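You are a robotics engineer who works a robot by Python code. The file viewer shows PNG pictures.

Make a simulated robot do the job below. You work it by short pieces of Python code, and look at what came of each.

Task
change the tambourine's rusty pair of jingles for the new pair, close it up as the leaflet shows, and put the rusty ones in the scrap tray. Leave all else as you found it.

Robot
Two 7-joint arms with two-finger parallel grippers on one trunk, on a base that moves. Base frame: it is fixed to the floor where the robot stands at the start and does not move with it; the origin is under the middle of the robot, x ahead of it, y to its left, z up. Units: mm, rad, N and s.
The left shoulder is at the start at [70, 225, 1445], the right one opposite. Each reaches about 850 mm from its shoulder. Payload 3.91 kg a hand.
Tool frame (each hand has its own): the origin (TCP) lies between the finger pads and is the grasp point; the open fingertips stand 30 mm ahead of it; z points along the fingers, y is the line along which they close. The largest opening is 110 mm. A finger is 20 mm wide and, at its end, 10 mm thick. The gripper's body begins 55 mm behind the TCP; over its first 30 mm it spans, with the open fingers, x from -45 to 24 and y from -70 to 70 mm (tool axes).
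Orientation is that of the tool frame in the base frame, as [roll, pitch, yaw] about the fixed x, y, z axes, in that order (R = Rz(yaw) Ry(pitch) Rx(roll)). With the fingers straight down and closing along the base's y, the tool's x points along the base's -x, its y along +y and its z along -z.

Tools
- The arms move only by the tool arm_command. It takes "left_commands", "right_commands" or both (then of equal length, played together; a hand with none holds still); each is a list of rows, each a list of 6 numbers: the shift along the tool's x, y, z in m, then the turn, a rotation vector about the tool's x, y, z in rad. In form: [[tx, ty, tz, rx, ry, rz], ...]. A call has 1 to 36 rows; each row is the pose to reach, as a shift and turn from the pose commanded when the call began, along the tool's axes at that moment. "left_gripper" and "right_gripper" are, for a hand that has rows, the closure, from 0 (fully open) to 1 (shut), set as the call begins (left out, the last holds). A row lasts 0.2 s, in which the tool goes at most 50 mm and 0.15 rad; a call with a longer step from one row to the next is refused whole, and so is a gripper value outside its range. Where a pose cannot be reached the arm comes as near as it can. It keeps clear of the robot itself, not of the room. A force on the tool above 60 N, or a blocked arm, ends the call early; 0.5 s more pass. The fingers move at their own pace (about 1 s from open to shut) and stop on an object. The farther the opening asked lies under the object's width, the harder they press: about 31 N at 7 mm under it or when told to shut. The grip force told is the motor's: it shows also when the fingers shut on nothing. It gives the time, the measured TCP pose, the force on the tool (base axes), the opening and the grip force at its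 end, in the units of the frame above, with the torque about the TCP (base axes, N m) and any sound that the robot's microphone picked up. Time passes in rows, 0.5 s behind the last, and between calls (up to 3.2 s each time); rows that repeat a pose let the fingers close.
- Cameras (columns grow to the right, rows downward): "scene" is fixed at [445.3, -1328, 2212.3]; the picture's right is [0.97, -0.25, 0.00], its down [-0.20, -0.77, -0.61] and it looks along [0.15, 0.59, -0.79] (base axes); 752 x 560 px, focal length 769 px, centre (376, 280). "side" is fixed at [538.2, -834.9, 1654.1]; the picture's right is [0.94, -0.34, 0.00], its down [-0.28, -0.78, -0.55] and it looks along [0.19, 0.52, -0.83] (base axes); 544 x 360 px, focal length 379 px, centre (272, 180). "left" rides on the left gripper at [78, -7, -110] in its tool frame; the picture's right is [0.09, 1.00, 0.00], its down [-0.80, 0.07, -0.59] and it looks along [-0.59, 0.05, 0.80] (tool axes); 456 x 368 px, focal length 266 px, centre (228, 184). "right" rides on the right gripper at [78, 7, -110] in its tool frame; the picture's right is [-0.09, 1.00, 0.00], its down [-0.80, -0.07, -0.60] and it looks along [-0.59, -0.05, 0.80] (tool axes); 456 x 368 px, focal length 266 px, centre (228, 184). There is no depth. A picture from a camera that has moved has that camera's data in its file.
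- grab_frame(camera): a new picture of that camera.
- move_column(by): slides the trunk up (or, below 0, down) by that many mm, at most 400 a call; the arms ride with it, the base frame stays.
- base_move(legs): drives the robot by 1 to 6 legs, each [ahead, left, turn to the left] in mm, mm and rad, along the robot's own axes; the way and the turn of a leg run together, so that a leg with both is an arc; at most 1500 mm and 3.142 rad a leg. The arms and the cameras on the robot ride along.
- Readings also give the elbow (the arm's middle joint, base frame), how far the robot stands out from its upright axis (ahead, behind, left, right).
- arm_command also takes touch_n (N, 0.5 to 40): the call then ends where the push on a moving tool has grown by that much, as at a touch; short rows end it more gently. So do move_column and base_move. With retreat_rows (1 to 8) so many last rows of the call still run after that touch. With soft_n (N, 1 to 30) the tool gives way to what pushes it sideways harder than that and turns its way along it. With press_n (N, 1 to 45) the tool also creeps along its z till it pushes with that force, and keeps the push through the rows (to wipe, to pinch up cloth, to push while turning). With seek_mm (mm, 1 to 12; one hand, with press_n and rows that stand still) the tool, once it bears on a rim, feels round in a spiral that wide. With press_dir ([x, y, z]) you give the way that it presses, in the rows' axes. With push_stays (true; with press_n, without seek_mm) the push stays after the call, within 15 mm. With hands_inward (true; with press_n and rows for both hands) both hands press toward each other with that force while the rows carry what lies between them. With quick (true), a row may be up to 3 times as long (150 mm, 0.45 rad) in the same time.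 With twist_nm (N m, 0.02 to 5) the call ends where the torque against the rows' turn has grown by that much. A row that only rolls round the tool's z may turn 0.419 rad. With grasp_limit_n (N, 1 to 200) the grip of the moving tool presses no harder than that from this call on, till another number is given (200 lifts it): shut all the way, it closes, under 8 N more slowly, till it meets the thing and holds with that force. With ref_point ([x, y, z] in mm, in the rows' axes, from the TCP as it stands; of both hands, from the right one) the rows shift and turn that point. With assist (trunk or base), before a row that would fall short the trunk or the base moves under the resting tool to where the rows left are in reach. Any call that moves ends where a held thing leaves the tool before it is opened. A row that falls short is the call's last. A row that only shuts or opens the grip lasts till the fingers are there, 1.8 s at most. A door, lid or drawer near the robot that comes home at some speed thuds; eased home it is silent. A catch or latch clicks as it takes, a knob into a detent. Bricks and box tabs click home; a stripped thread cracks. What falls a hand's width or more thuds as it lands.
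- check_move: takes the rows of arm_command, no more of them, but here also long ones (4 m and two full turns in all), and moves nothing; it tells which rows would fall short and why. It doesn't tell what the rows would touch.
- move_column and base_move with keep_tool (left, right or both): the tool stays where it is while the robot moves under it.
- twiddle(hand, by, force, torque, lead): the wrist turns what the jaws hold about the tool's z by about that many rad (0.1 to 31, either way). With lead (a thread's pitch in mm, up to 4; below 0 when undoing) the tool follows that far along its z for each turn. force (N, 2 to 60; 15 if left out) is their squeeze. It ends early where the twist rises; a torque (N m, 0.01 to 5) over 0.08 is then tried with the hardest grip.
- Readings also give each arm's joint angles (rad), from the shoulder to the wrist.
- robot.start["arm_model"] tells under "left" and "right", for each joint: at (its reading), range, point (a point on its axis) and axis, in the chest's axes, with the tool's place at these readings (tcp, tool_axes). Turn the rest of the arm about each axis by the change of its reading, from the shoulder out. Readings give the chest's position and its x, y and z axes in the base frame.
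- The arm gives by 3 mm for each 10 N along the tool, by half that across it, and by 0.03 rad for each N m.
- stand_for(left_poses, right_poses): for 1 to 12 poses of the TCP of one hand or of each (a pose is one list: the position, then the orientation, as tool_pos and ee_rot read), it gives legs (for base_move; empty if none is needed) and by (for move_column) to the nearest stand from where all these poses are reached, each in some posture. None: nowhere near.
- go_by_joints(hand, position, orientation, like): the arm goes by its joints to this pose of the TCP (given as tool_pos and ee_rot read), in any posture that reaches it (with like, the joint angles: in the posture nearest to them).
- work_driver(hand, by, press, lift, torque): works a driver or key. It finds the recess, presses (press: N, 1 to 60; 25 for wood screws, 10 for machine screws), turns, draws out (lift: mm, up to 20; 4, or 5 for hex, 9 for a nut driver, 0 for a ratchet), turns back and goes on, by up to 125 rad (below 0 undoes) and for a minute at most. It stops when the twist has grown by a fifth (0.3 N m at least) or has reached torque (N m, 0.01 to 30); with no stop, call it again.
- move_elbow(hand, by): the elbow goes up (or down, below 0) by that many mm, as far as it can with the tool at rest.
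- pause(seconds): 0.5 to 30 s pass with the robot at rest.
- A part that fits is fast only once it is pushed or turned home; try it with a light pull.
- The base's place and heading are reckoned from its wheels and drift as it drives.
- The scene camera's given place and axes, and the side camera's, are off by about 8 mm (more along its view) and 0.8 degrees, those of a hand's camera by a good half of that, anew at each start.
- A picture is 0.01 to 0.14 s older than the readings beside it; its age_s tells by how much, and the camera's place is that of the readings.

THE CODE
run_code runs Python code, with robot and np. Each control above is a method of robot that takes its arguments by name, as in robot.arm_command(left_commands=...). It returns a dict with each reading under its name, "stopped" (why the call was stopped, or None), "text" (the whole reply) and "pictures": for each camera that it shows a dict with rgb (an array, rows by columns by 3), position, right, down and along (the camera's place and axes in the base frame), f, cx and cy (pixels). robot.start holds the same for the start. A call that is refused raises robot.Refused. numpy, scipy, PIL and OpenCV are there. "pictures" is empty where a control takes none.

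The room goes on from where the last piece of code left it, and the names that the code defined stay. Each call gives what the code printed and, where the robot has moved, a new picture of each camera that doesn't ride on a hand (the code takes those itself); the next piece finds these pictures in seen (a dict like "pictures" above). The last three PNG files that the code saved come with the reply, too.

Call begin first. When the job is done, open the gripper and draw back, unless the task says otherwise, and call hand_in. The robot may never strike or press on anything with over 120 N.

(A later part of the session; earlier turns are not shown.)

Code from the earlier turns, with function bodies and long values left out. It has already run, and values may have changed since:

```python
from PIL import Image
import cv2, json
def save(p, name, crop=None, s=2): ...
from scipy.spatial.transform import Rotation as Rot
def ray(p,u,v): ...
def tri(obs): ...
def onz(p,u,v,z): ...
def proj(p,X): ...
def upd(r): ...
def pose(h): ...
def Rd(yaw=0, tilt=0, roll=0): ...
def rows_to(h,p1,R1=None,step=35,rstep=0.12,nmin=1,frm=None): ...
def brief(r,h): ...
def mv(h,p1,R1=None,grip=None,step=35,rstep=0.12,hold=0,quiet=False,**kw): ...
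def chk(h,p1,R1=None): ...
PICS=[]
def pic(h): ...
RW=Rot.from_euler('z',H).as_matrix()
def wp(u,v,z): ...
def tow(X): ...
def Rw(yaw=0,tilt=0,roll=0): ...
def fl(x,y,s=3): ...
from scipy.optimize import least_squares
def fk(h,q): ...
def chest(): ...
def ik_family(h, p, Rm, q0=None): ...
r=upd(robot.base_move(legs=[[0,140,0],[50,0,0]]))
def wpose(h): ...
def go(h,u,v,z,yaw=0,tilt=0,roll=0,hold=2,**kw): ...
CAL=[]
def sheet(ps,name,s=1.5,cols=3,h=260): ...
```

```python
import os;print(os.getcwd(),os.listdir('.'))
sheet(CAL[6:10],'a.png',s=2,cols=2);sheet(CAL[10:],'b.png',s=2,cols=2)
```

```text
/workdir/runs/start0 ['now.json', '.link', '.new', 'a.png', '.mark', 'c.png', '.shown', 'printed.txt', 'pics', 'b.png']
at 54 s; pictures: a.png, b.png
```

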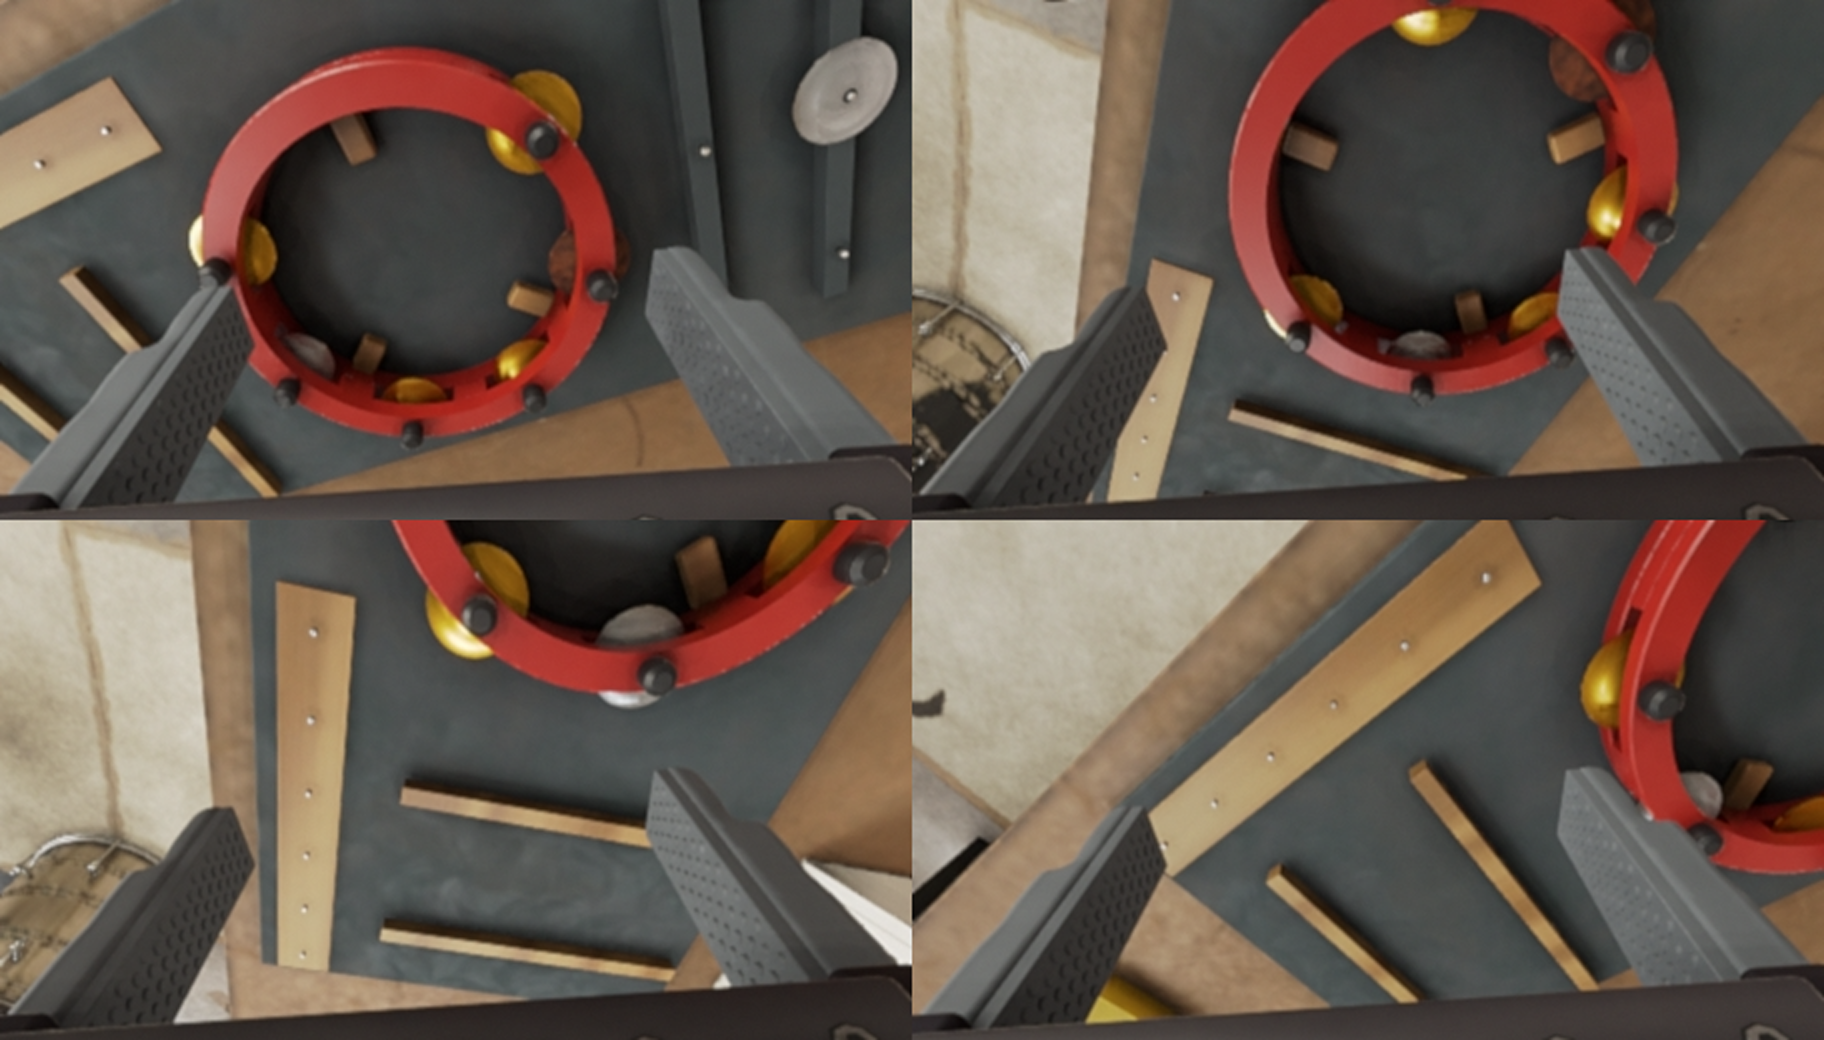

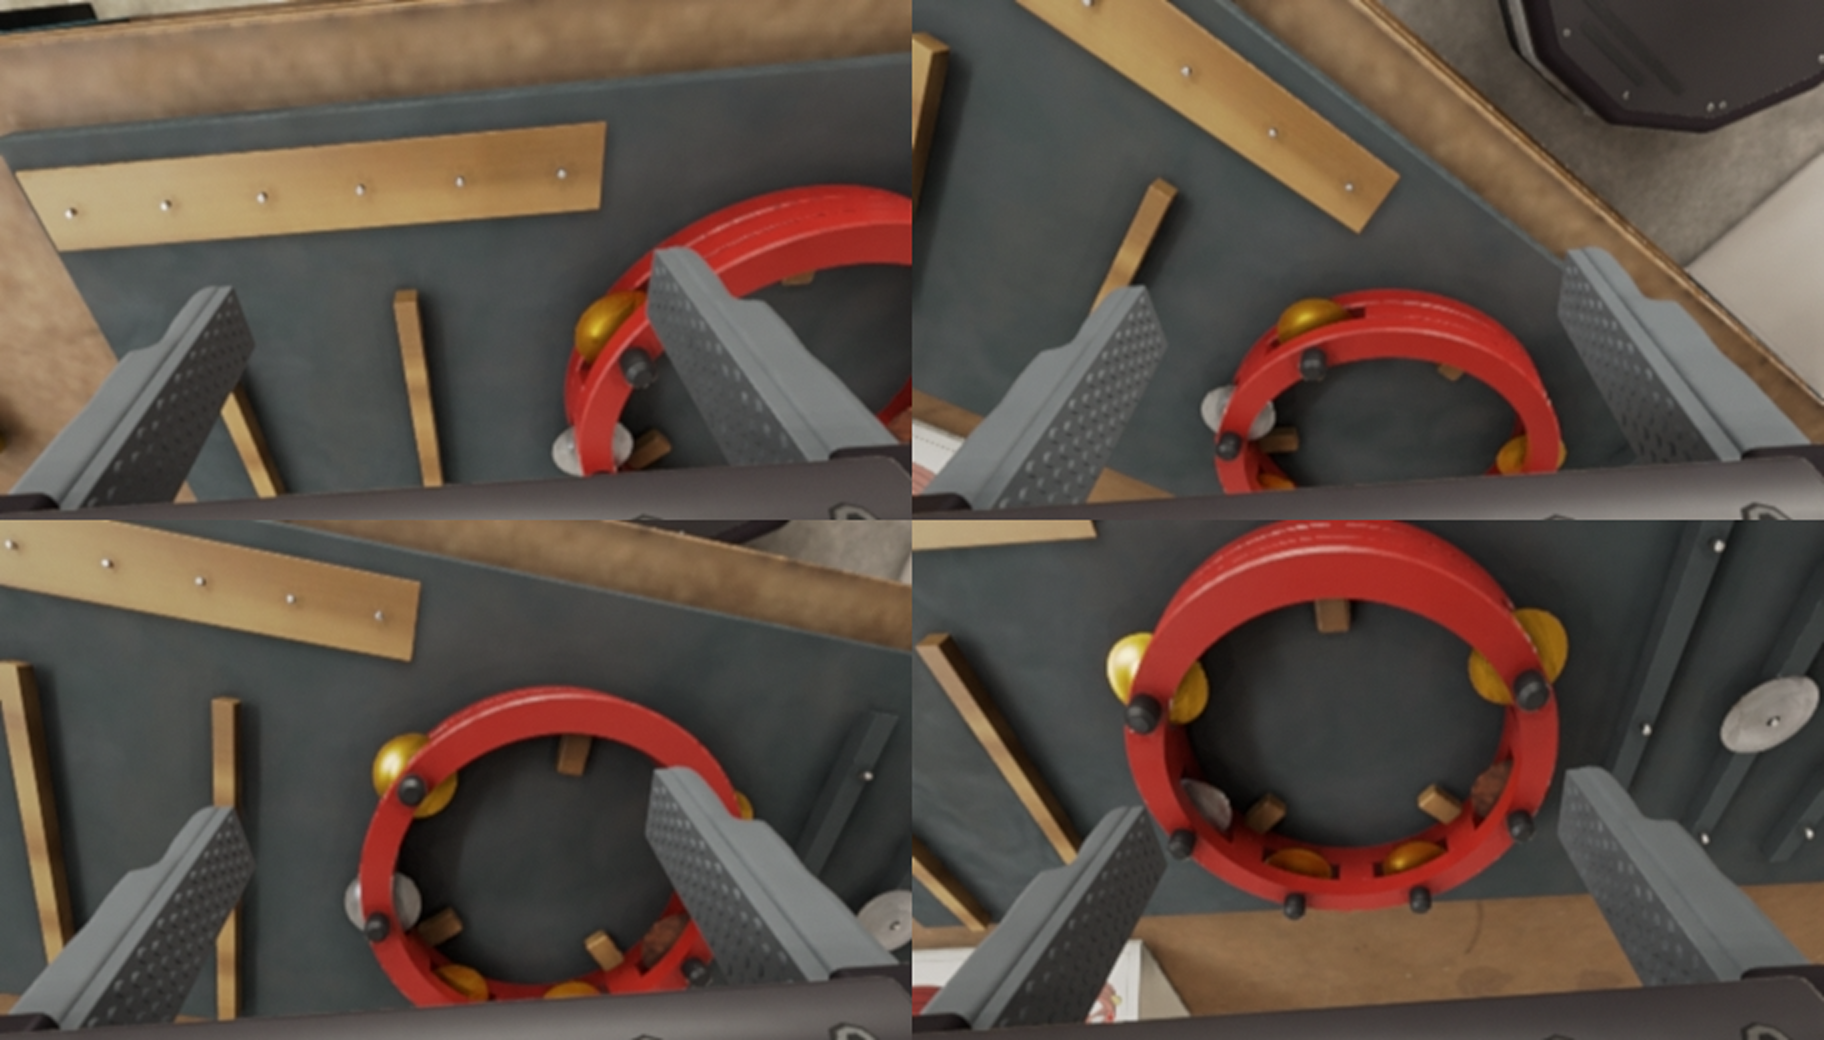

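```python
raw={0:dict(c1=(236,188),c2=(267,331),c3=(379,405),c4=(507,398),c5=(604,309),c6=(599,159),s2=(66,12),B=(209,44),k1n=(757,33),k1m=(717,216),k2m=(841,206),k3f=(900,328)),
1:dict(c1=(1282,247),c2=(1291,378),c3=(1389,443),c4=(1515,437),c6=(1635,221),s1=(1207,70),s2=(1119,78),s3=(1031,86),s4=(944,94),A=(1238,21),B=(1254,107),k1n=(1790,99),k1m=(1731,265),k2f=(1791,377)),
2:dict(c1=(640,718),c2=(602,873),c3=(686,950),s3=(349,529),s4=(247,538),s5=(146,548),s6=(46,557),B=(601,556),C=(37,606)),
3:dict(c1=(1369,715),c2=(1256,819),c3=(1273,935),c4=(1373,992),c5=(1494,981),B=(1428,579)),
4:dict(c1=(490,1120),c2=(293,1131),c3=(211,1275),c4=(270,1407),c5=(394,1463),c6=(523,1440),B=(602,1055),k1f=(352,1510),k1m=(465,1496),k1n=(584,1484)),
5:dict(c2=(1039,1184),c4=(1267,1402),c5=(1402,1364),c6=(1478,1230),k1n=(1636,1214),k1m=(1527,1341),k1f=(1444,1438),k2n=(1722,1275),k2f=(1521,1473)),
6:dict(c1=(214,272),c2=(286,392),c3=(413,434),c4=(534,398),c5=(601,286),c6=(541,140),s1=(106,130),s2=(40,163),A=(110,77),B=(162,150),k1m=(705,151),k2m=(850,96),k2f=(843,254)),
7:dict(c1=(1298,337),c2=(1422,389),c3=(1558,351),c4=(1657,227),c5=(1630,51),s1=(1176,296),s3=(1153,399),s4=(1145,439),s5=(1136,476),A=(1152,259),B=(1213,280)),
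8:dict(c1=(478,616),c2=(657,677),c3=(864,563),s1=(313,632),s2=(310,720),s3=(308,793),s4=(306,856),s5=(304,909),s6=(303,955),A=(276,582),B=(356,598),C=(328,970),D=(278,966)),
9:dict(c1=(1661,701),s1=(1486,577),s2=(1404,646),s3=(1334,705),s4=(1271,757),s5=(1215,803),B=(1541,583)),
10:dict(c1=(638,367),s1=(561,174),s2=(460,182),s3=(360,189),s4=(262,197),s5=(166,205),s6=(71,213),A=(606,122),B=(601,208),C=(59,250),D=(16,172)),
11:dict(c1=(1313,364),c2=(1227,446),s1=(1349,187),s2=(1272,132),s3=(1186,71),A=(1400,177),B=(1360,233)),
12:dict(c1=(412,790),c2=(376,927),c5=(696,971),s1=(379,616),s2=(291,599),s3=(201,581),s4=(107,563),s5=(11,545),A=(420,582),B=(410,660),k1n=(867,775)),
13:dict(c1=(1143,713),c2=(1181,843),c3=(1295,906),c4=(1421,900),c5=(1520,826),c6=(1531,690),B=(1097,537),k1n=(1718,546),k1m=(1646,729),k2m=(1774,721),k2f=(1704,838),k3f=(1809,833))}
OBS=[(i,n,np.array([(x%912)/2,(y%520)/2])) for i,d in raw.items() for n,(x,y) in d.items()]
def nominal(ps):
    ts=[];Rs=[]
    for p in ps:
        tp,tR=p['tool'];ts.append(tR.T@(p['position']-tp));Rs.append(tR.T@np.array([p['right'],p['down'],p['along']]).T)
    return np.mean(ts,0),Rot.from_matrix(Rs).mean().as_matrix(),np.std(ts,0)
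t0,Rc0,sdv=nominal(CAL);print(t0,sdv,Rc0.round(4))
def bundle(ps,OBS,t0,Rc0,fixpts={},sp=0.4,sr=0.0015,spx=0.45,freef=True):
    names=sorted({n for _,n,_ in OBS});
    X0={n:(fixpts[n] if n in fixpts else tri([(ps[i],*uv) for i,m,uv in OBS if m==n])[0]) for n in names}
    ii=np.array([o[0] for o in OBS]);jj=np.array([names.index(o[1]) for o in OBS]);uv=np.array([o[2] for o in OBS])
    TP=np.array([p['tool'][0] for p in ps]);TR=np.array([p['tool'][1] for p in ps]);N=len(ps)
    def f(x,full=False):
        t=t0+x[:3];Rc=Rc0@Rot.from_rotvec(x[3:6]).as_matrix();ff=ps[0]['f']*(1+x[6]);k=x[7]
        dp=x[8:8+6*N].reshape(N,6);X=x[8+6*N:].reshape(-1,3)
        Rt=TR@Rot.from_rotvec(dp[:,3:]).as_matrix();C=TP+dp[:,:3]+Rt@t;Rw_=Rt@Rc
        q=np.einsum('nji,nj->ni',Rw_[ii],X[jj]-C[ii]);xy=q[:,:2]/q[:,2:]
        xy=xy*(1+k*(xy**2).sum(1,keepdims=True))
        e=xy*ff+[228,184]-uv
        if full:return t,Rc,ff,k,dp,dict(zip(names,X)),e
        return np.r_[e.ravel()/spx,dp[:,:3].ravel()/sp,dp[:,3:].ravel()/sr,x[:3]/4,x[3:6]/0.01,x[6]/(0.01 if freef else 1e-5),x[7]/(0.03 if freef else 1e-5)]
    x0=np.r_[np.zeros(8+6*N),np.array([X0[n] for n in names]).ravel()]
    s=least_squares(f,x0,loss='soft_l1',f_scale=2,x_scale='jac')
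    cov=np.linalg.inv(s.jac.T@s.jac);print('sd',np.sqrt(np.diag(cov))[:8].round(4))
    return f(s.x,True)
for ff_ in (True,False):
    t,Rc,ff,k,dp,PT,e=bundle(CAL,OBS,t0,Rc0,freef=ff_)
    print('t',t.round(2),'drot',Rot.from_matrix(Rc0.T@Rc).as_rotvec().round(4),ff,k,'rms',e.std(),'dp',dp.std(0).round(4))
for n in PT:print(n,tow(PT[n]).round(1))
print([(OBS[i][:2],e[i].round(1)) for i in np.where(np.abs(e).max(1)>1)[0]])
```

```text
[  78.22269355    6.58659019 -110.5215554 ] [0.87991466 1.01429235 0.95757027] [[-0.0884 -0.8012 -0.5919]
 [ 0.9961 -0.0711 -0.0525]
 [-0.     -0.5942  0.8043]]
sd [7.8290e-01 5.5720e-01 1.9662e+00 1.9000e-03 2.1000e-03 1.8000e-03
 4.5000e-03 2.2000e-03]
t [  72.69    9.65 -100.8 ] drot [-0.0058  0.0022  0.0025] 266.6527456591363 -0.00021446129665360524 rms 0.29396151665955433 dp [0.336  0.374  0.1997 0.0005 0.0007 0.0009]
sd [4.6420e-01 5.3610e-01 1.8242e+00 1.7000e-03 2.0000e-03 1.8000e-03
 0.0000e+00 0.0000e+00]
t [  72.25    9.58 -100.48] drot [-0.0055  0.0024  0.0024] 265.90000470115405 -1.7210290714775188e-08 rms 0.29351395201206537 dp [0.3413 0.3764 0.1965 0.0005 0.0007 0.0009]
A [ 410.9 -104.7  777.7]
B [ 444.8 -104.8  777.9]
C [ 442.3 -342.8  776.8]
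D [ 408.1 -341.1  778.8]
c1 [496.8 -95.  822.1]
c2 [ 571.7 -103.9  822. ]
c3 [628.7 -53.9 820.9]
c4 [629.2  21.1 821.6]
c5 [574.1  72.3 820.9]
c6 [498.5  64.6 822.2]
k1f [621.  134.  793.8]
k1m [541.2 135.3 791.9]
k1n [460.5 135.4 793.2]
k2f [621.4 195.7 793. ]
k2m [541.2 196.7 792.9]
k2n [ 456.4   -2.3 1036.3]
k3f [618.7 254.5 795.8]
s1 [ 427.8 -121.7  780.2]
s2 [ 427.5 -162.9  779.5]
s3 [ 426.9 -203.8  780.2]
s4 [ 426.4 -244.7  780.3]
s5 [ 426.  -285.4  780.6]
s6 [ 425.5 -326.2  780.9]
[((7, 'c2'), array([0.1, 1.1])), ((7, 'c3'), array([1.1, 0.6]))]
at 54 s; pictures: none, as the robot has not moved
```

```python
OBS=[o for o in OBS if o[1]!='k2n']
T0={'right':t0.copy()};RC0={'right':Rc0.copy()}
def toolfrom(p,h):
    Rc_=np.array([p['right'],p['down'],p['along']]).T
    U,_,V=np.linalg.svd(Rc_);Rc_=U@V
    Rt=Rc_@RC0[h].T;return p['position']-Rt@T0[h],Rt
for p in CAL:p['tool0']=p['tool'];p['tool']=toolfrom(p,'right')
t,Rc,ff,k,dp,PT,e=bundle(CAL,OBS,t0,Rc0,freef=False)
print('t',t.round(2),'drot',Rot.from_matrix(Rc0.T@Rc).as_rotvec().round(4),ff,k,'rms',e.std(),'dp',dp.std(0).round(4))
for n in PT:print(n,tow(PT[n]).round(1))
def posture(h,u,v,z,yaw=0,tilt=0,roll=0,like=None):
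    r=upd(robot.go_by_joints(hand=h,position=list(wp(u,v,z)),orientation=list(Rot.from_matrix(Rw(yaw,tilt,roll)).as_euler('xyz')),**({'like':list(like)} if like is not None else {})))
    print(h,*wpose(h),np.round(r[h+'_joint angles'],2),r['stopped']);return r
r=posture('right',490,-80,930,like=[0.0,0.0,0.0,1.6,0,-1.6,0])
FP=[]
for g in (0,0.5,0.85,1.0):
    r=upd(robot.arm_command(right_commands=[[0]*6]*2,right_gripper=g));p=pic('right');p['w']=r['right_width'];FP.append(p);print(p['w'],r['right_gripper_force'],r['right_tool_pos'],toolfrom(p,'right')[0].round(1))
save(np.vstack([np.hstack([FP[i]['rgb'][100:260,90:370],FP[i+1]['rgb'][100:260,90:370]]) for i in (0,2)]),'a.png',s=3)
```

```text
sd [4.6830e-01 5.4740e-01 2.1264e+00 1.7000e-03 2.0000e-03 1.9000e-03
 0.0000e+00 0.0000e+00]
t [  71.77    9.8  -101.9 ] drot [-0.004  -0.0002  0.0051] 265.89999835481547 -6.113137691623581e-09 rms 0.29151570444104 dp [6.440e-01 5.084e-01 4.817e-01 9.000e-04 6.000e-04 1.100e-03]
A [ 410.8 -104.5  779.5]
B [ 444.8 -104.7  779.4]
C [ 441.4 -343.6  777.7]
D [ 407.1 -341.8  779.6]
c1 [496.8 -95.2 823.6]
c2 [ 571.8 -104.4  823.2]
c3 [629.  -54.6 821.9]
c4 [630.   20.5 822.3]
c5 [574.9  71.9 821.7]
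c6 [499.1  64.6 823.2]
k1f [622.1 133.7 794.4]
k1m [542.1 135.2 792.7]
k1n [461.4 135.6 794. ]
k2f [623.  195.6 793.2]
k2m [542.4 196.8 793.5]
k3f [619.8 253.9 796.7]
s1 [ 427.6 -121.7  782. ]
s2 [ 427.1 -162.8  781.4]
s3 [ 426.4 -203.6  781.9]
s4 [ 425.8 -244.7  781.6]
s5 [ 425.2 -285.6  781.8]
s6 [ 424.6 -326.8  781.8]
right [490.7 -81.6 929.3] [-0.001  0.003  0.003] [-0.03  0.   -0.06  1.6   0.25 -1.56 -0.19] None
109.9 0.1 [631.9, -203.7, 929.2] [ 631.6 -201.6  930.6]
55.1 0.1 [630.7, -201.9, 929.5] [ 631.  -202.2  930.8]
16.3 0.0 [630.2, -202.3, 929.8] [ 631.  -202.1  929.5]
0.0 23.0 [631.1, -202.3, 929.6] [ 632.3 -202.   929.5]
at 60 s; pictures: scene, side, a.png
```

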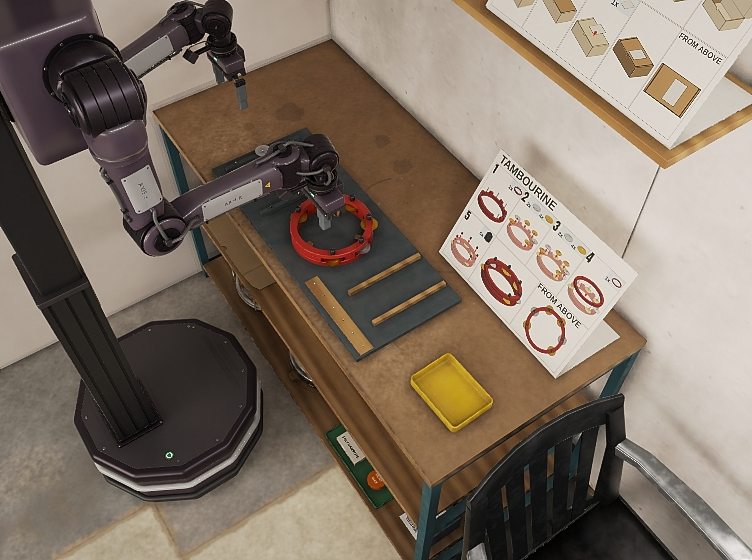

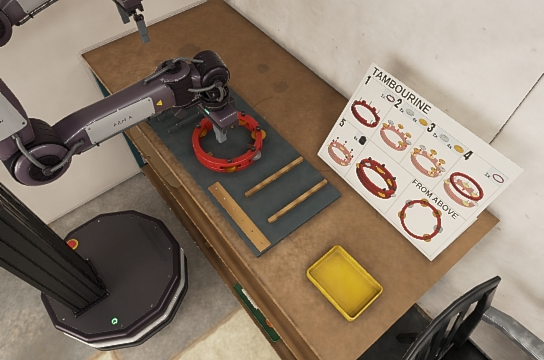

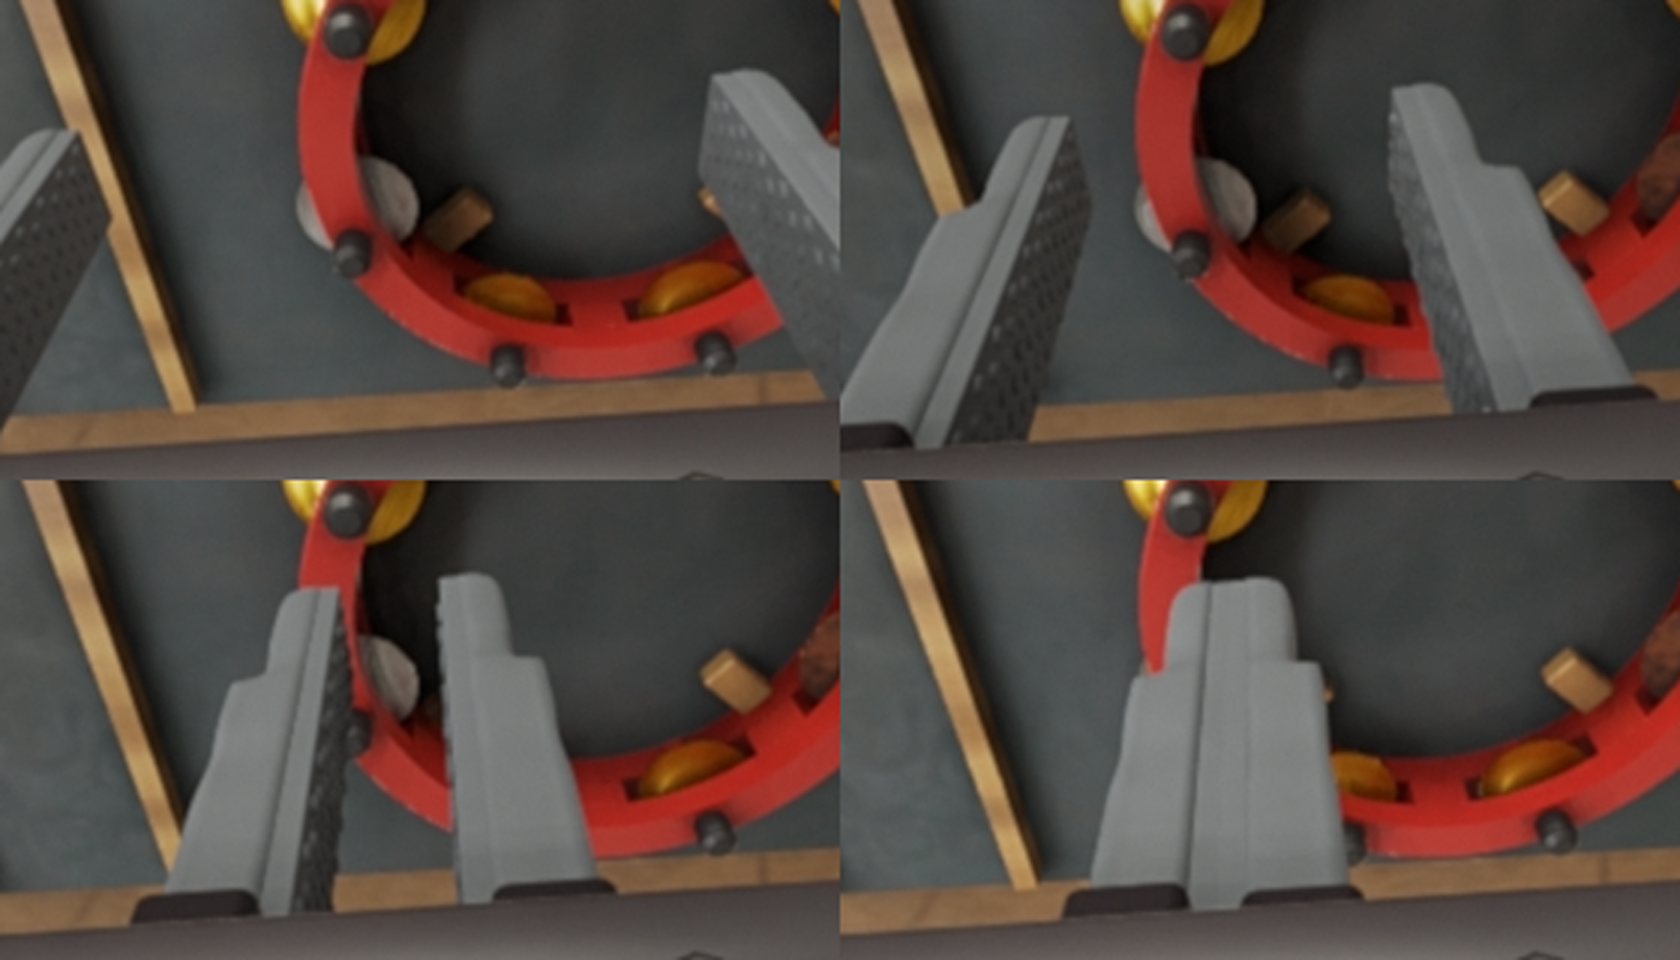

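```python
FO=[(109.9,-1,1,116.0,143.3),(109.9,-1,-1,127,171.7),(109.9,1,1,327.3,125.3),(109.9,1,-1,323,156),(55.1,-1,1,166.3,139),(55.1,-1,-1,174,168.3),(55.1,1,1,274,129.3),(55.1,1,-1,272.7,160),(16.3,-1,1,203,136),(16.3,1,1,236.7,132.7)]
def avgpose(a,b):return (a[0]+b[0])/2,Rot.from_matrix([a[1],b[1]]).mean().as_matrix()
for p in CAL:p['tool']=avgpose(p['tool0'],toolfrom(p,'right'))
def bundle2(ps,OBS,FO,t0,Rc0,sp=0.45,sr=0.0012,spx=0.35):
    names=sorted({n for _,n,_ in OBS});
    X0={n:tri([(ps[i],*uv) for i,m,uv in OBS if m==n])[0] for n in names}
    ii=np.array([o[0] for o in OBS]);jj=np.array([names.index(o[1]) for o in OBS]);uv=np.array([o[2] for o in OBS])
    TP=np.array([p['tool'][0] for p in ps]);TR=np.array([p['tool'][1] for p in ps]);N=len(ps);F=np.array(FO);ff=ps[0]['f']
    def f(x,full=False):
        t=t0+x[:3];Rc=Rc0@Rot.from_rotvec(x[3:6]).as_matrix();g=x[6:9]
        dp=x[9:9+6*N].reshape(N,6);X=x[9+6*N:].reshape(-1,3)
        Rt=TR@Rot.from_rotvec(dp[:,3:]).as_matrix();C=TP+dp[:,:3]+Rt@t;Rw_=Rt@Rc
        q=np.einsum('nji,nj->ni',Rw_[ii],X[jj]-C[ii]);e=q[:,:2]/q[:,2:]*ff+[228,184]-uv
        P=np.c_[F[:,2]*(10+g[0]),F[:,1]*(F[:,0]/2+g[1]),np.full(len(F),30+g[2])]
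        q=(P-t)@Rc;e2=q[:,:2]/q[:,2:]*ff+[228,184]-F[:,3:]
        if full:return t,Rc,g,dp,dict(zip(names,X)),e,e2
        return np.r_[e.ravel()/spx,e2.ravel()/0.5,dp[:,:3].ravel()/sp,dp[:,3:].ravel()/sr,x[:3]/6,x[3:6]/0.01,g/[1,1,1.0]]
    x0=np.r_[np.zeros(9+6*N),np.array([X0[n] for n in names]).ravel()]
    s=least_squares(f,x0,loss='soft_l1',f_scale=2,x_scale='jac')
    cov=np.linalg.inv(s.jac.T@s.jac);print('sd',np.sqrt(np.diag(cov))[:9].round(4))
    return f(s.x,True)
t,Rc,g,dp,PT,e,e2=bundle2(CAL,OBS,FO,t0,Rc0)
print('t',t.round(2),'drot',Rot.from_matrix(Rc0.T@Rc).as_rotvec().round(4),g,'rms',e.std(),e2.round(1).tolist(),'dp',dp.std(0).round(4))
for n in PT:print(n,tow(PT[n]).round(1))
CT={'right':t};CR={'right':Rc}
def circ(P):
    P=np.array(P);A=np.c_[2*P[:,:2],np.ones(len(P))];s=np.linalg.lstsq(A,(P[:,:2]**2).sum(1),rcond=None)[0]
    c=s[:2];return c,np.linalg.norm(P[:,:2]-c,axis=1),np.degrees(np.arctan2(*(P[:,:2]-c).T[::-1]))
print(circ([tow(PT['c%d'%i]) for i in range(1,7)]))
```

```text
sd [0.3311 0.2665 0.9746 0.0013 0.0015 0.0013 0.1057 0.1465 0.9269]
t [ 71.61   9.76 -98.68] drot [-0.0043  0.0009  0.0043] [-0.66562747  0.98565674 -0.42360453] rms 0.2804133468138716 [[0.4, -0.1], [0.3, 0.1], [-0.2, -0.1], [-0.3, 0.3], [0.1, -0.1], [-0.2, -0.2], [-0.1, 0.4], [0.8, 0.2], [-0.6, -0.2], [0.1, 0.2]] dp [0.3732 0.3228 0.3107 0.0004 0.0004 0.001 ]
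A [ 411.2 -104.5  776.5]
B [ 445.1 -104.6  776.5]
C [ 442.  -342.8  774.9]
D [ 407.8 -341.1  776.8]
c1 [497.  -95.  820.6]
c2 [ 571.8 -104.1  820.4]
c3 [628.9 -54.3 819.2]
c4 [629.7  20.7 819.7]
c5 [574.6  71.9 819.1]
c6 [499.1  64.5 820.6]
k1f [621.7 133.6 791.8]
k1m [541.9 135.  790.2]
k1n [461.3 135.3 791.5]
k2f [622.4 195.3 790.9]
k2m [542.1 196.4 791. ]
k3f [619.3 253.6 794.2]
s1 [ 428.  -121.5  778.9]
s2 [ 427.5 -162.6  778.3]
s3 [ 426.9 -203.4  778.9]
s4 [ 426.3 -244.4  778.8]
s5 [ 425.8 -285.1  779. ]
s6 [ 425.2 -326.1  779. ]
(array([544.78877381, -15.76642597]), array([92.53321141, 92.37239885, 92.50511165, 92.359545  , 92.60635729,
       92.34318483]), array([-121.09351954,  -73.00545227,  -24.58869616,   23.22724385,
         71.19330935,  119.67862005]))
at 60 s; pictures: none, as the robot has not moved
```

```python
def pic(h):
    p=robot.grab_frame(camera=h)['pictures'][h]
    if h in('left','right'):
        p['h']=h;p['nom']={k:p[k] for k in('position','right','down','along')}
        p['tool0']=pose(h)
        if h in CT:
            p['tool']=avgpose(p['tool0'],toolfrom(p,h));setcam(p)
        else:p['tool']=p['tool0']
    p['id']=len(PICS);PICS.append(p);return p
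def setcam(p):
    h=p['h'];tp,tR=p['tool'];Rc_=tR@CR[h]
    p['position']=tp+tR@CT[h];p['right'],p['down'],p['along']=Rc_.T
for i,p in enumerate(CAL):
    p['nom']={k:p[k] for k in('position','right','down','along')}
    p['tool']=(p['tool'][0]+dp[i,:3],p['tool'][1]@Rot.from_rotvec(dp[i,3:]).as_matrix());setcam(p)
PW={n:tow(X) for n,X in PT.items()}
def zoom(p,name,c=None,half=(70,55),s=8,polys=(),ret=False):
    if c is None:c=(228,150)
    x0=int(np.clip(c[0]-half[0],0,p['rgb'].shape[1]-2*half[0]));y0=int(np.clip(c[1]-half[1],0,p['rgb'].shape[0]-2*half[1]))
    im=cv2.resize(np.ascontiguousarray(p['rgb'][y0:y0+2*half[1],x0:x0+2*half[0]]),None,fx=s,fy=s,interpolation=cv2.INTER_CUBIC)
    for P,col in polys:
        uv=np.array([proj(p,wp(*X)) for X in P]);uv=((uv-[x0,y0])*s-0.5)
        for q in uv:cv2.circle(im,(int(round(q[0])),int(round(q[1]))),1,col,-1)
    if ret:return im
    Image.fromarray(im).save(name);return x0,y0,s
def circle(c,r,z,n=40):return [(c[0]+r*np.cos(a),c[1]+r*np.sin(a),z) for a in np.linspace(0,2*np.pi,n,endpoint=False)]
G=(0,255,0);Y=(255,255,0);B_=(0,200,255)
go('right',480,-95,872,grip=0.45)
p1=pic('right')
c=PW['c1'];print(zoom(p1,'a.png',proj(p1,wp(*c)),half=(80,60),s=8))
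go('right',480,-135,872,yaw=0.9)
p2=pic('right');print(zoom(p2,'b.png',proj(p2,wp(*c)),half=(80,60),s=8))
```

```text
right [478.7 -94.4 870.9] [ 0.003  0.005 -0.   ] F [0.4, 0.0, 0.3] w 60.6 q [-0.04 -0.04  0.02  1.44  0.21 -1.4  -0.23] 
(143, 98, 8)
right [ 482.2 -134.7  872.3] [ 0.001 -0.002  0.898] F [-0.1, -0.1, 0.0] w 60.6 q [-0.03  0.05  0.15  1.43 -0.3  -1.39 -0.75] 
(165, 123, 8)
at 63 s; pictures: scene, side, a.png, b.png
```

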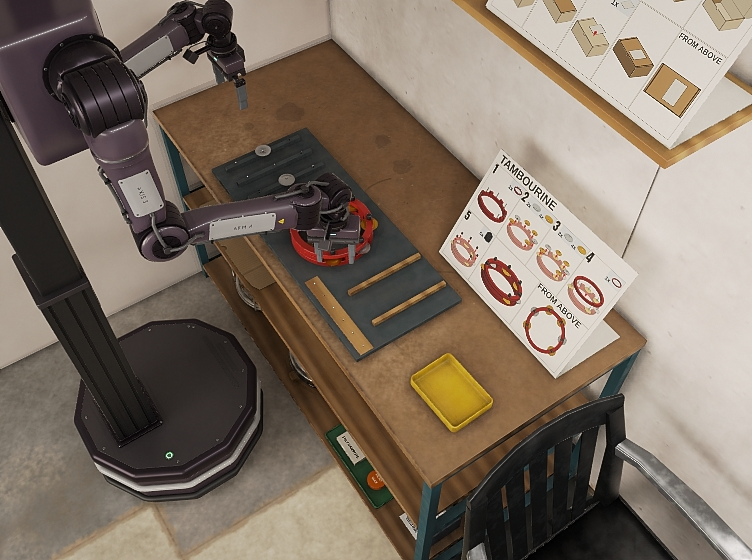

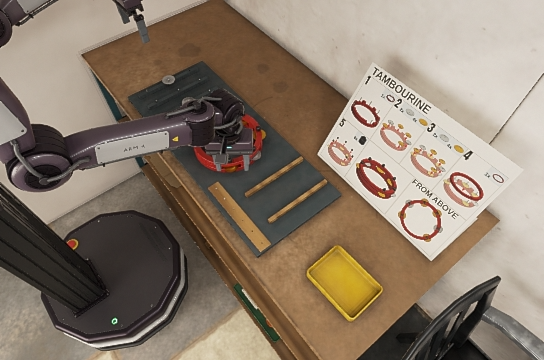

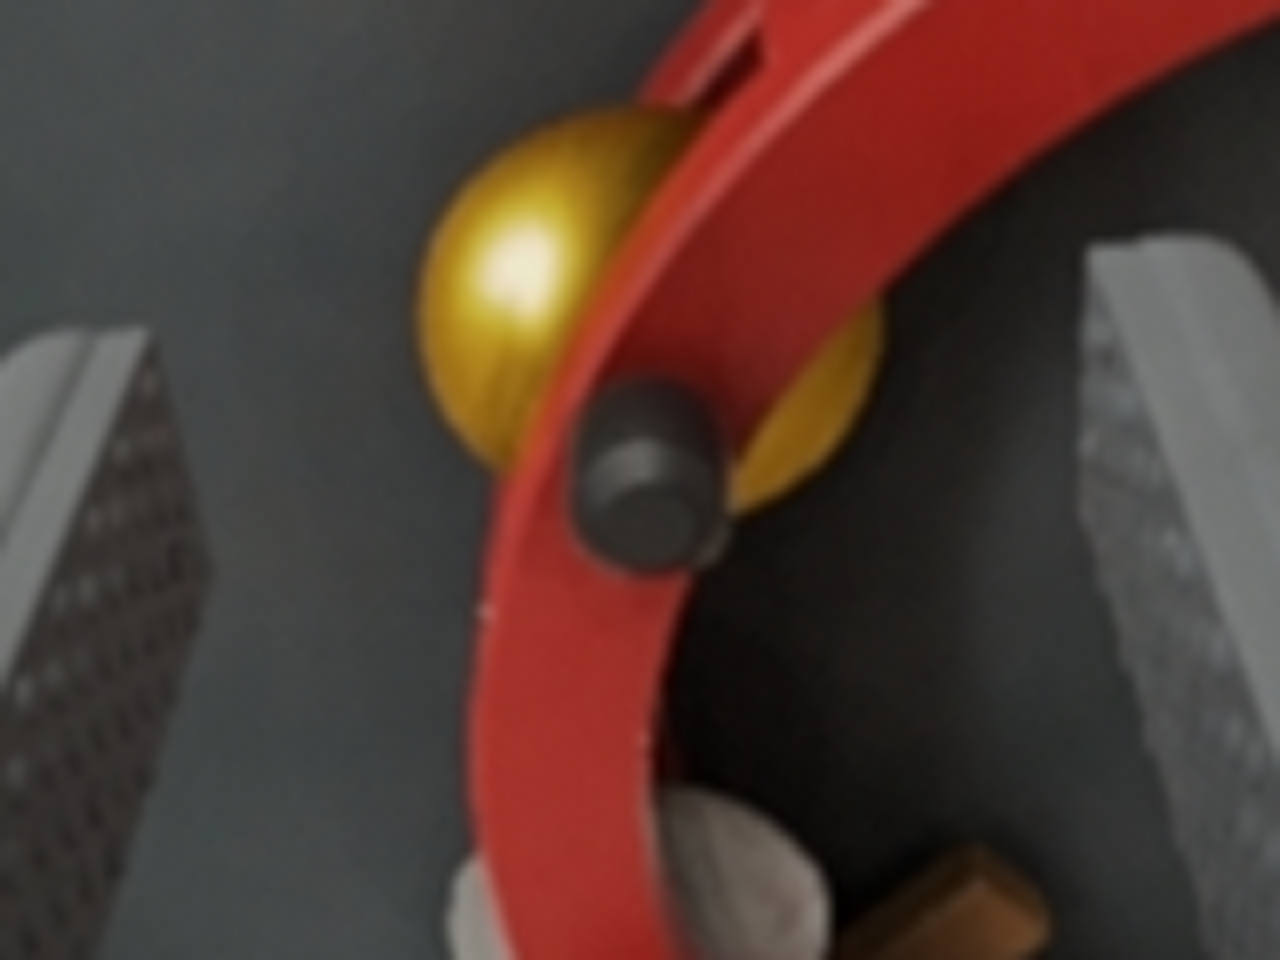

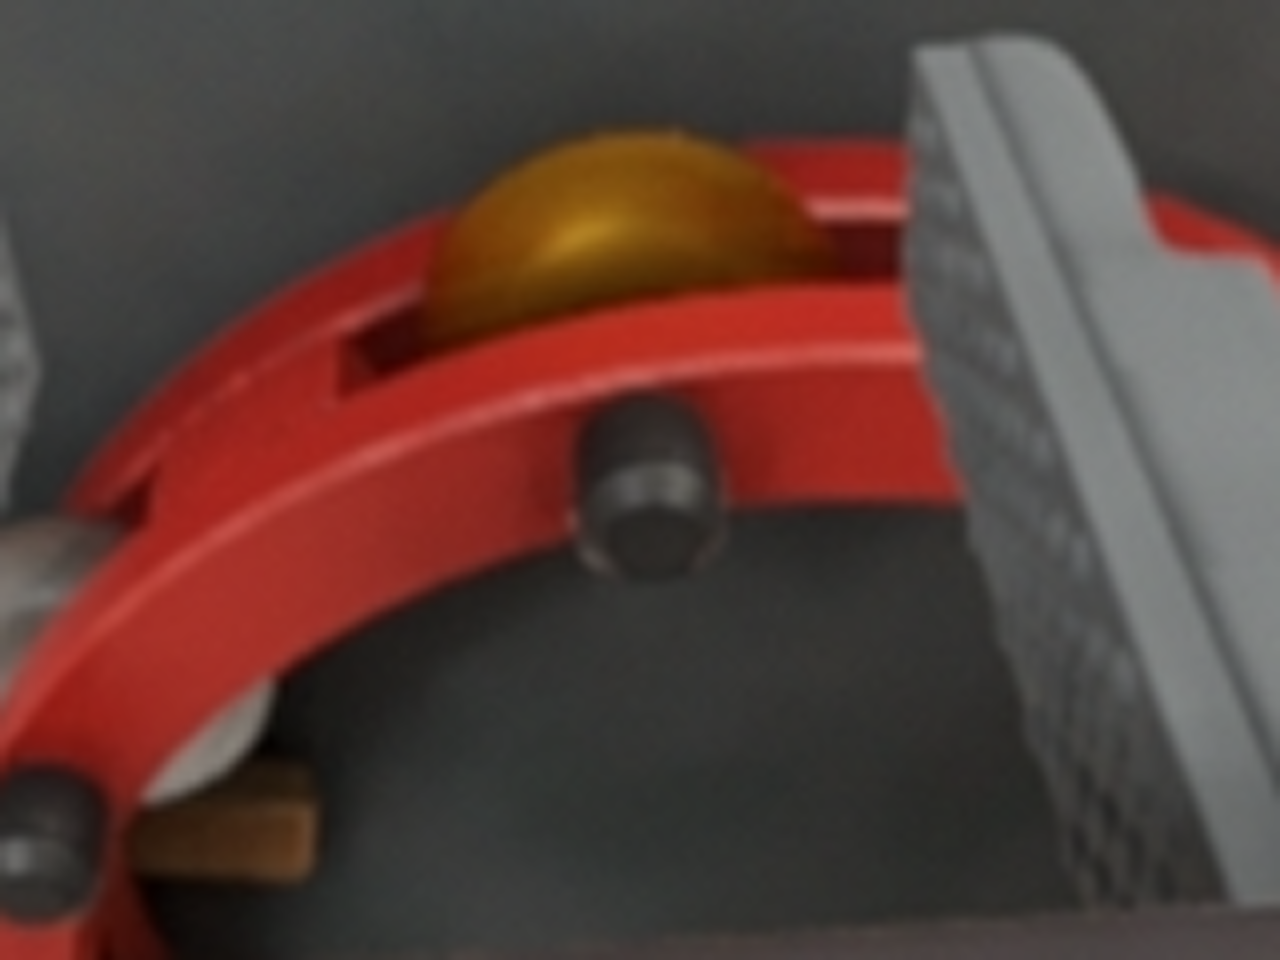

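```python
X,e=tri([(p1,143+650/8,98+520/8),(p2,165+652/8,123+537/8)]);print(tow(X),e)
print(tow(onz(p1,143+650/8,98+520/8,827)),tow(onz(p2,165+652/8,123+537/8,827)))
print('dia',155/8*((wp(*c)-p1['position'])@p1['along'])/p1['f'])
C0=np.array([544.8,-15.8])
for z in (810,812,814,816):
    print(z,'outer top',[np.linalg.norm(tow(onz(p,x0+x/8,y0+y/8,z))[:2]-C0).round(1) for p,x0,y0,x,y in [(p1,143,98,910,5),(p1,143,98,700,210),(p1,143,98,470,750),(p2,165,123,850,352),(p2,165,123,400,445)]],
    'inner top',[np.linalg.norm(tow(onz(p,x0+x/8,y0+y/8,z))[:2]-C0).round(1) for p,x0,y0,x,y in [(p1,143,98,1270,20),(p1,143,98,950,228),(p1,143,98,648,780),(p2,165,123,850,502),(p2,165,123,400,603)]])
pol=[(circle(C0,100,813,200),G),(circle(C0,85,813,200),G),(circle(c,6.5,813),Y),(circle(c,6.5,823),Y),(circle(c,20.5,795,60),B_)]
zoom(p1,'a.png',proj(p1,wp(*c)),half=(80,60),s=7,polys=pol);zoom(p2,'b.png',proj(p2,wp(*c)),half=(80,60),s=7,polys=pol)
```

```text
[496.85236541 -94.39606444 827.6       ] [0.5 0.5]
[496.70195762 -94.50425317 827.        ] [497.71249809 -93.77991291 827.        ]
dia 12.647633749317894
810 outer top [np.float64(98.5), np.float64(98.6), np.float64(100.5), np.float64(96.8), np.float64(96.4)] inner top [np.float64(82.6), np.float64(82.2), np.float64(83.4), np.float64(79.7), np.float64(79.9)]
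812 outer top [np.float64(99.2), np.float64(99.1), np.float64(100.3), np.float64(98.1), np.float64(97.6)] inner top [np.float64(83.5), np.float64(83.0), np.float64(83.4), np.float64(81.2), np.float64(81.2)]
814 outer top [np.float64(99.8), np.float64(99.7), np.float64(100.2), np.float64(99.4), np.float64(98.9)] inner top [np.float64(84.3), np.float64(83.8), np.float64(83.4), np.float64(82.7), np.float64(82.6)]
816 outer top [np.float64(100.5), np.float64(100.2), np.float64(100.1), np.float64(100.7), np.float64(100.1)] inner top [np.float64(85.2), np.float64(84.7), np.float64(83.5), np.float64(84.3), np.float64(84.0)]
at 63 s; pictures: a.png, b.png
```

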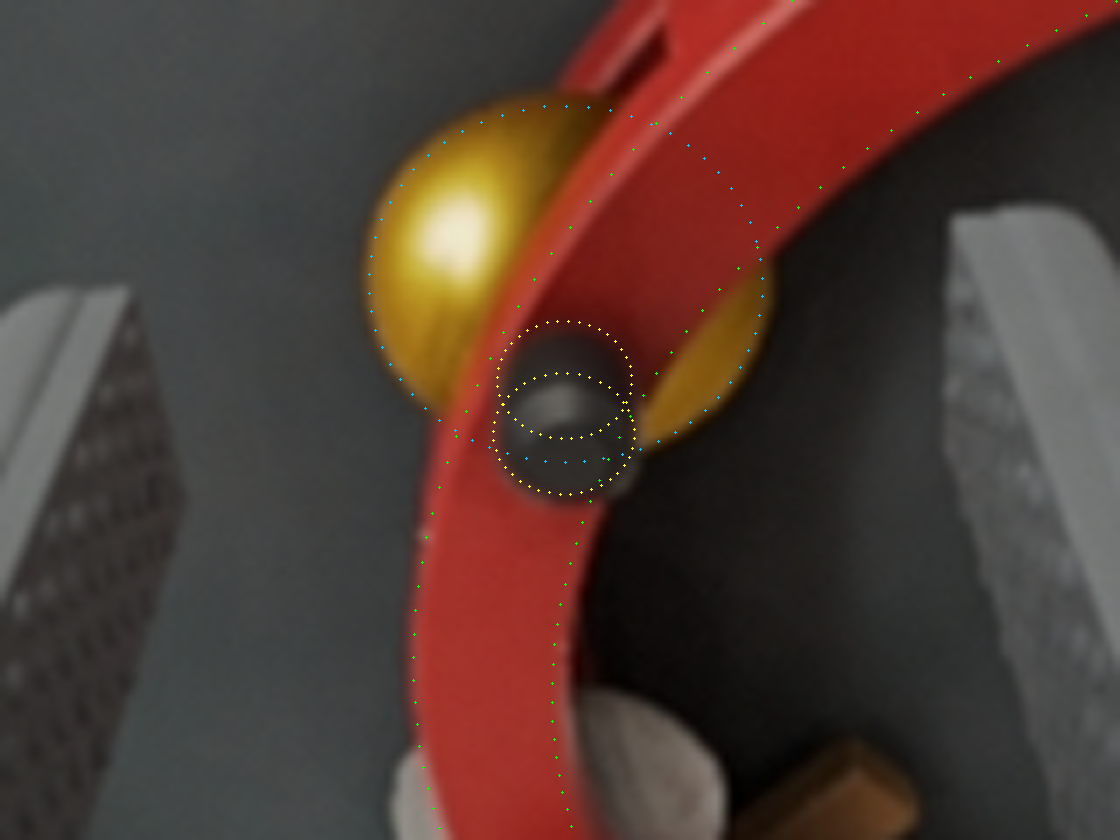

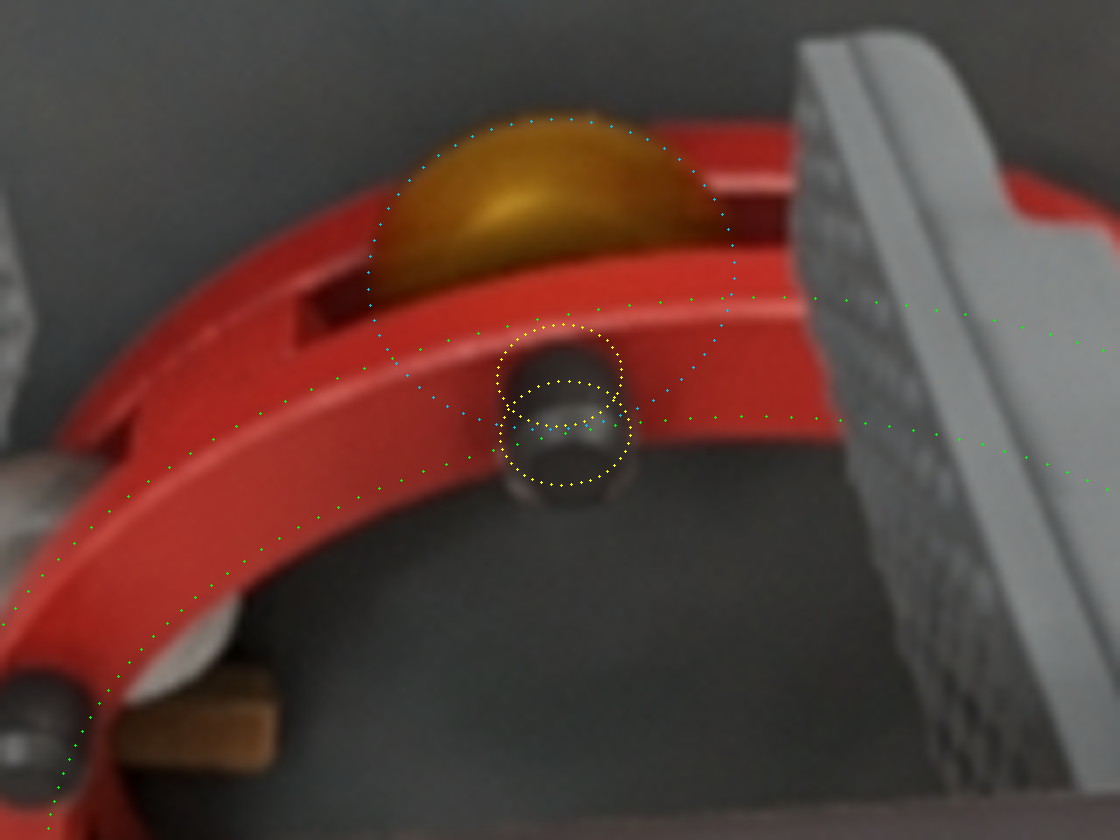

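```python
def info(r,h):
    extra=[l for l in r['text'].split('\n') if not (l.split(':')[0].startswith(('left_','right_')) or l.split(':')[0] in('time','trunk travel left (down, up)','robot x, y, heading','stands out','chest position','chest axes') or 'joints allow' in l)]
    print(h[0],*wpose(h),'Fw',(RW.T@np.array(r[h+'_ft_force'])).round(1),'M',(RW.T@np.array(r[h+'_moment'])).round(2),'w',r[h+'_width'],'g',r[h+'_gripper_force'],extra or '')
def rel(h,d=(0,0,0),w=(0,0,0),n=None,hold=1,grip=None,step=10,quiet=False,**kw):
    p0,R0=pose(h);dt=R0.T@RW@np.array(d,float);wt=R0.T@RW@np.array(w,float)
    if n is None:n=max(1,int(np.ceil(np.linalg.norm(dt)/step)),int(np.ceil(np.linalg.norm(wt)/0.1)))
    rows=[list(np.r_[dt/1000*k/n,wt*k/n]) for k in range(1,n+1)];rows+=[rows[-1]]*hold
    a={h+'_commands':rows}
    if grip is not None:a[h+'_gripper']=grip
    r=upd(robot.arm_command(**a,**kw))
    if not quiet or r['stopped']:info(r,h)
    return r
def gw(w):return float(np.clip(1-w/110,0,1))
go('right',452.5,-16,865,grip=1.0)
r=rel('right',(0,0,-26),n=20,hold=0,touch_n=3)
r=upd(robot.pause(seconds=1));info(r,'right')
r=rel('right',(0,0,20))
```

```text
right [451.2 -18.  866.1] [-0.007 -0.007  0.001] F [0.2, 0.2, -0.5] w 0.0 q [-0.11 -0.03 -0.21  1.49  0.3  -1.36 -0.09] 
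r [452.2 -14.9 843.1] [-0.007 -0.007  0.001] Fw [ 0.4 -0.1  0. ] M [ 0.02 -0.01  0.02] w 0.0 g 22.2 ["stopped in row 20 (right hand): the force on the tool changed by as much as was asked; the commanded pose now lies on the row's line, as far along as the tool got"]
r [452.  -15.1 843.2] [-0.007 -0.007  0.001] Fw [-0.5 -0.5  0. ] M [-0.01  0.03 -0.01] w 0.0 g 22.1 
r [452.1 -17.3 864.2] [-0.004 -0.005  0.001] Fw [-0.2 -0.3 -0.8] M [0.02 0.   0.  ] w 0.0 g 21.9
at 71 s; pictures: scene, side
```

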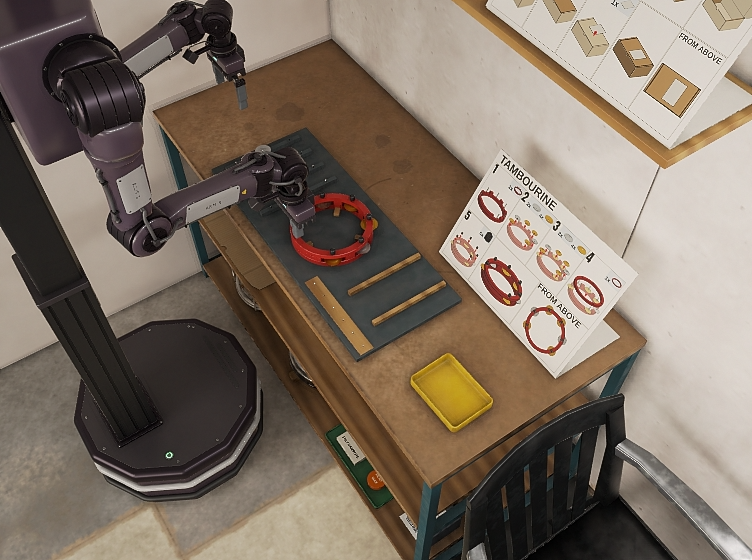

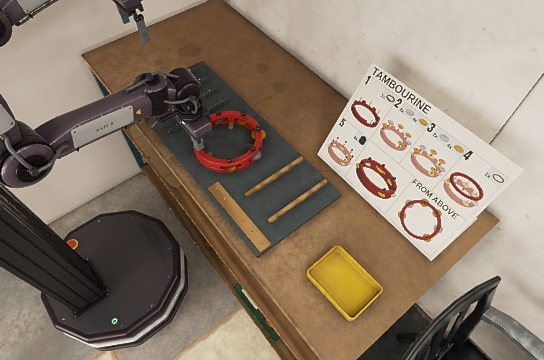

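```python
go('right',497,-95,875,grip=gw(30))
for d in [(0,0,0),(0,0,-10),(0,0,10),(0,2,0),(0,2,0),(0,-2,0),(0,-2,0),(1,0,0),(1,0,0),(-1,0,0),(-1,0,0),(0,0,20),(0,0,-20)]:
    r=rel('right',d,quiet=True,hold=1);p=pic('right')
    a=tow(toolfrom(p,'right')[0]);print(d,*wpose('right'),a.round(1),tow(r['chest position']).round(1))
```

```text
right [498.  -93.9 877.9] [-0.001  0.002 -0.   ] F [-0.6, -0.3, -0.5] w 29.9 q [ 0.02 -0.03  0.02  1.4   0.18 -1.41 -0.2 ] 
(0, 0, 0) [497.9 -93.8 878.1] [-0.001  0.002 -0.   ] [504.8 -90.  865.6] [  53.5  141.3 1444.5]
(0, 0, -10) [497.7 -94.8 865.8] [-0.001  0.004 -0.   ] [505.1 -91.6 854. ] [  52.9  138.9 1443.9]
(0, 0, 10) [496.7 -94.5 876.9] [-0.001  0.002 -0.   ] [504.4 -91.  864.4] [  52.6  139.  1443.9]
(0, 2, 0) [495.6 -94.4 876.1] [-0.001  0.002 -0.   ] [503.1 -90.  864.9] [  52.7  139.  1443.9]
(0, 2, 0) [496.1 -90.4 875.7] [-0.001  0.002 -0.   ] [503.4 -87.  864.7] [  52.7  139.1 1443.9]
(0, -2, 0) [495.7 -92.1 876.2] [-0.001  0.002 -0.   ] [503.8 -89.4 864.8] [  52.7  139.  1443.9]
(0, -2, 0) [496.2 -92.8 875.7] [-0.001  0.002 -0.   ] [503.9 -90.2 864. ] [  52.8  138.9 1443.9]
(1, 0, 0) [497.3 -94.6 876. ] [-0.001  0.002 -0.   ] [504.6 -91.2 864.4] [  52.8  139.  1443.9]
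(1, 0, 0) [500.3 -93.8 875.5] [-0.001  0.002 -0.   ] [508.3 -90.9 864.5] [  52.8  138.9 1443.9]
(-1, 0, 0) [498.6 -93.9 874.3] [-0.001  0.002 -0.   ] [505.4 -90.9 862.9] [  52.7  139.1 1443.9]
(-1, 0, 0) [497.7 -94.1 875.2] [-0.001  0.002 -0.   ] [505.5 -90.5 863.9] [  52.7  139.  1443.9]
(0, 0, 20) [496.6 -95.4 896.2] [-0.001  0.002 -0.   ] [504.  -91.9 884.5] [  52.7  139.  1443.9]
(0, 0, -20) [496.3 -94.8 874.7] [-0.001  0.002 -0.   ] [503.6 -91.6 862.8] [  52.8  138.9 1443.9]
at 81 s; pictures: scene, side
```

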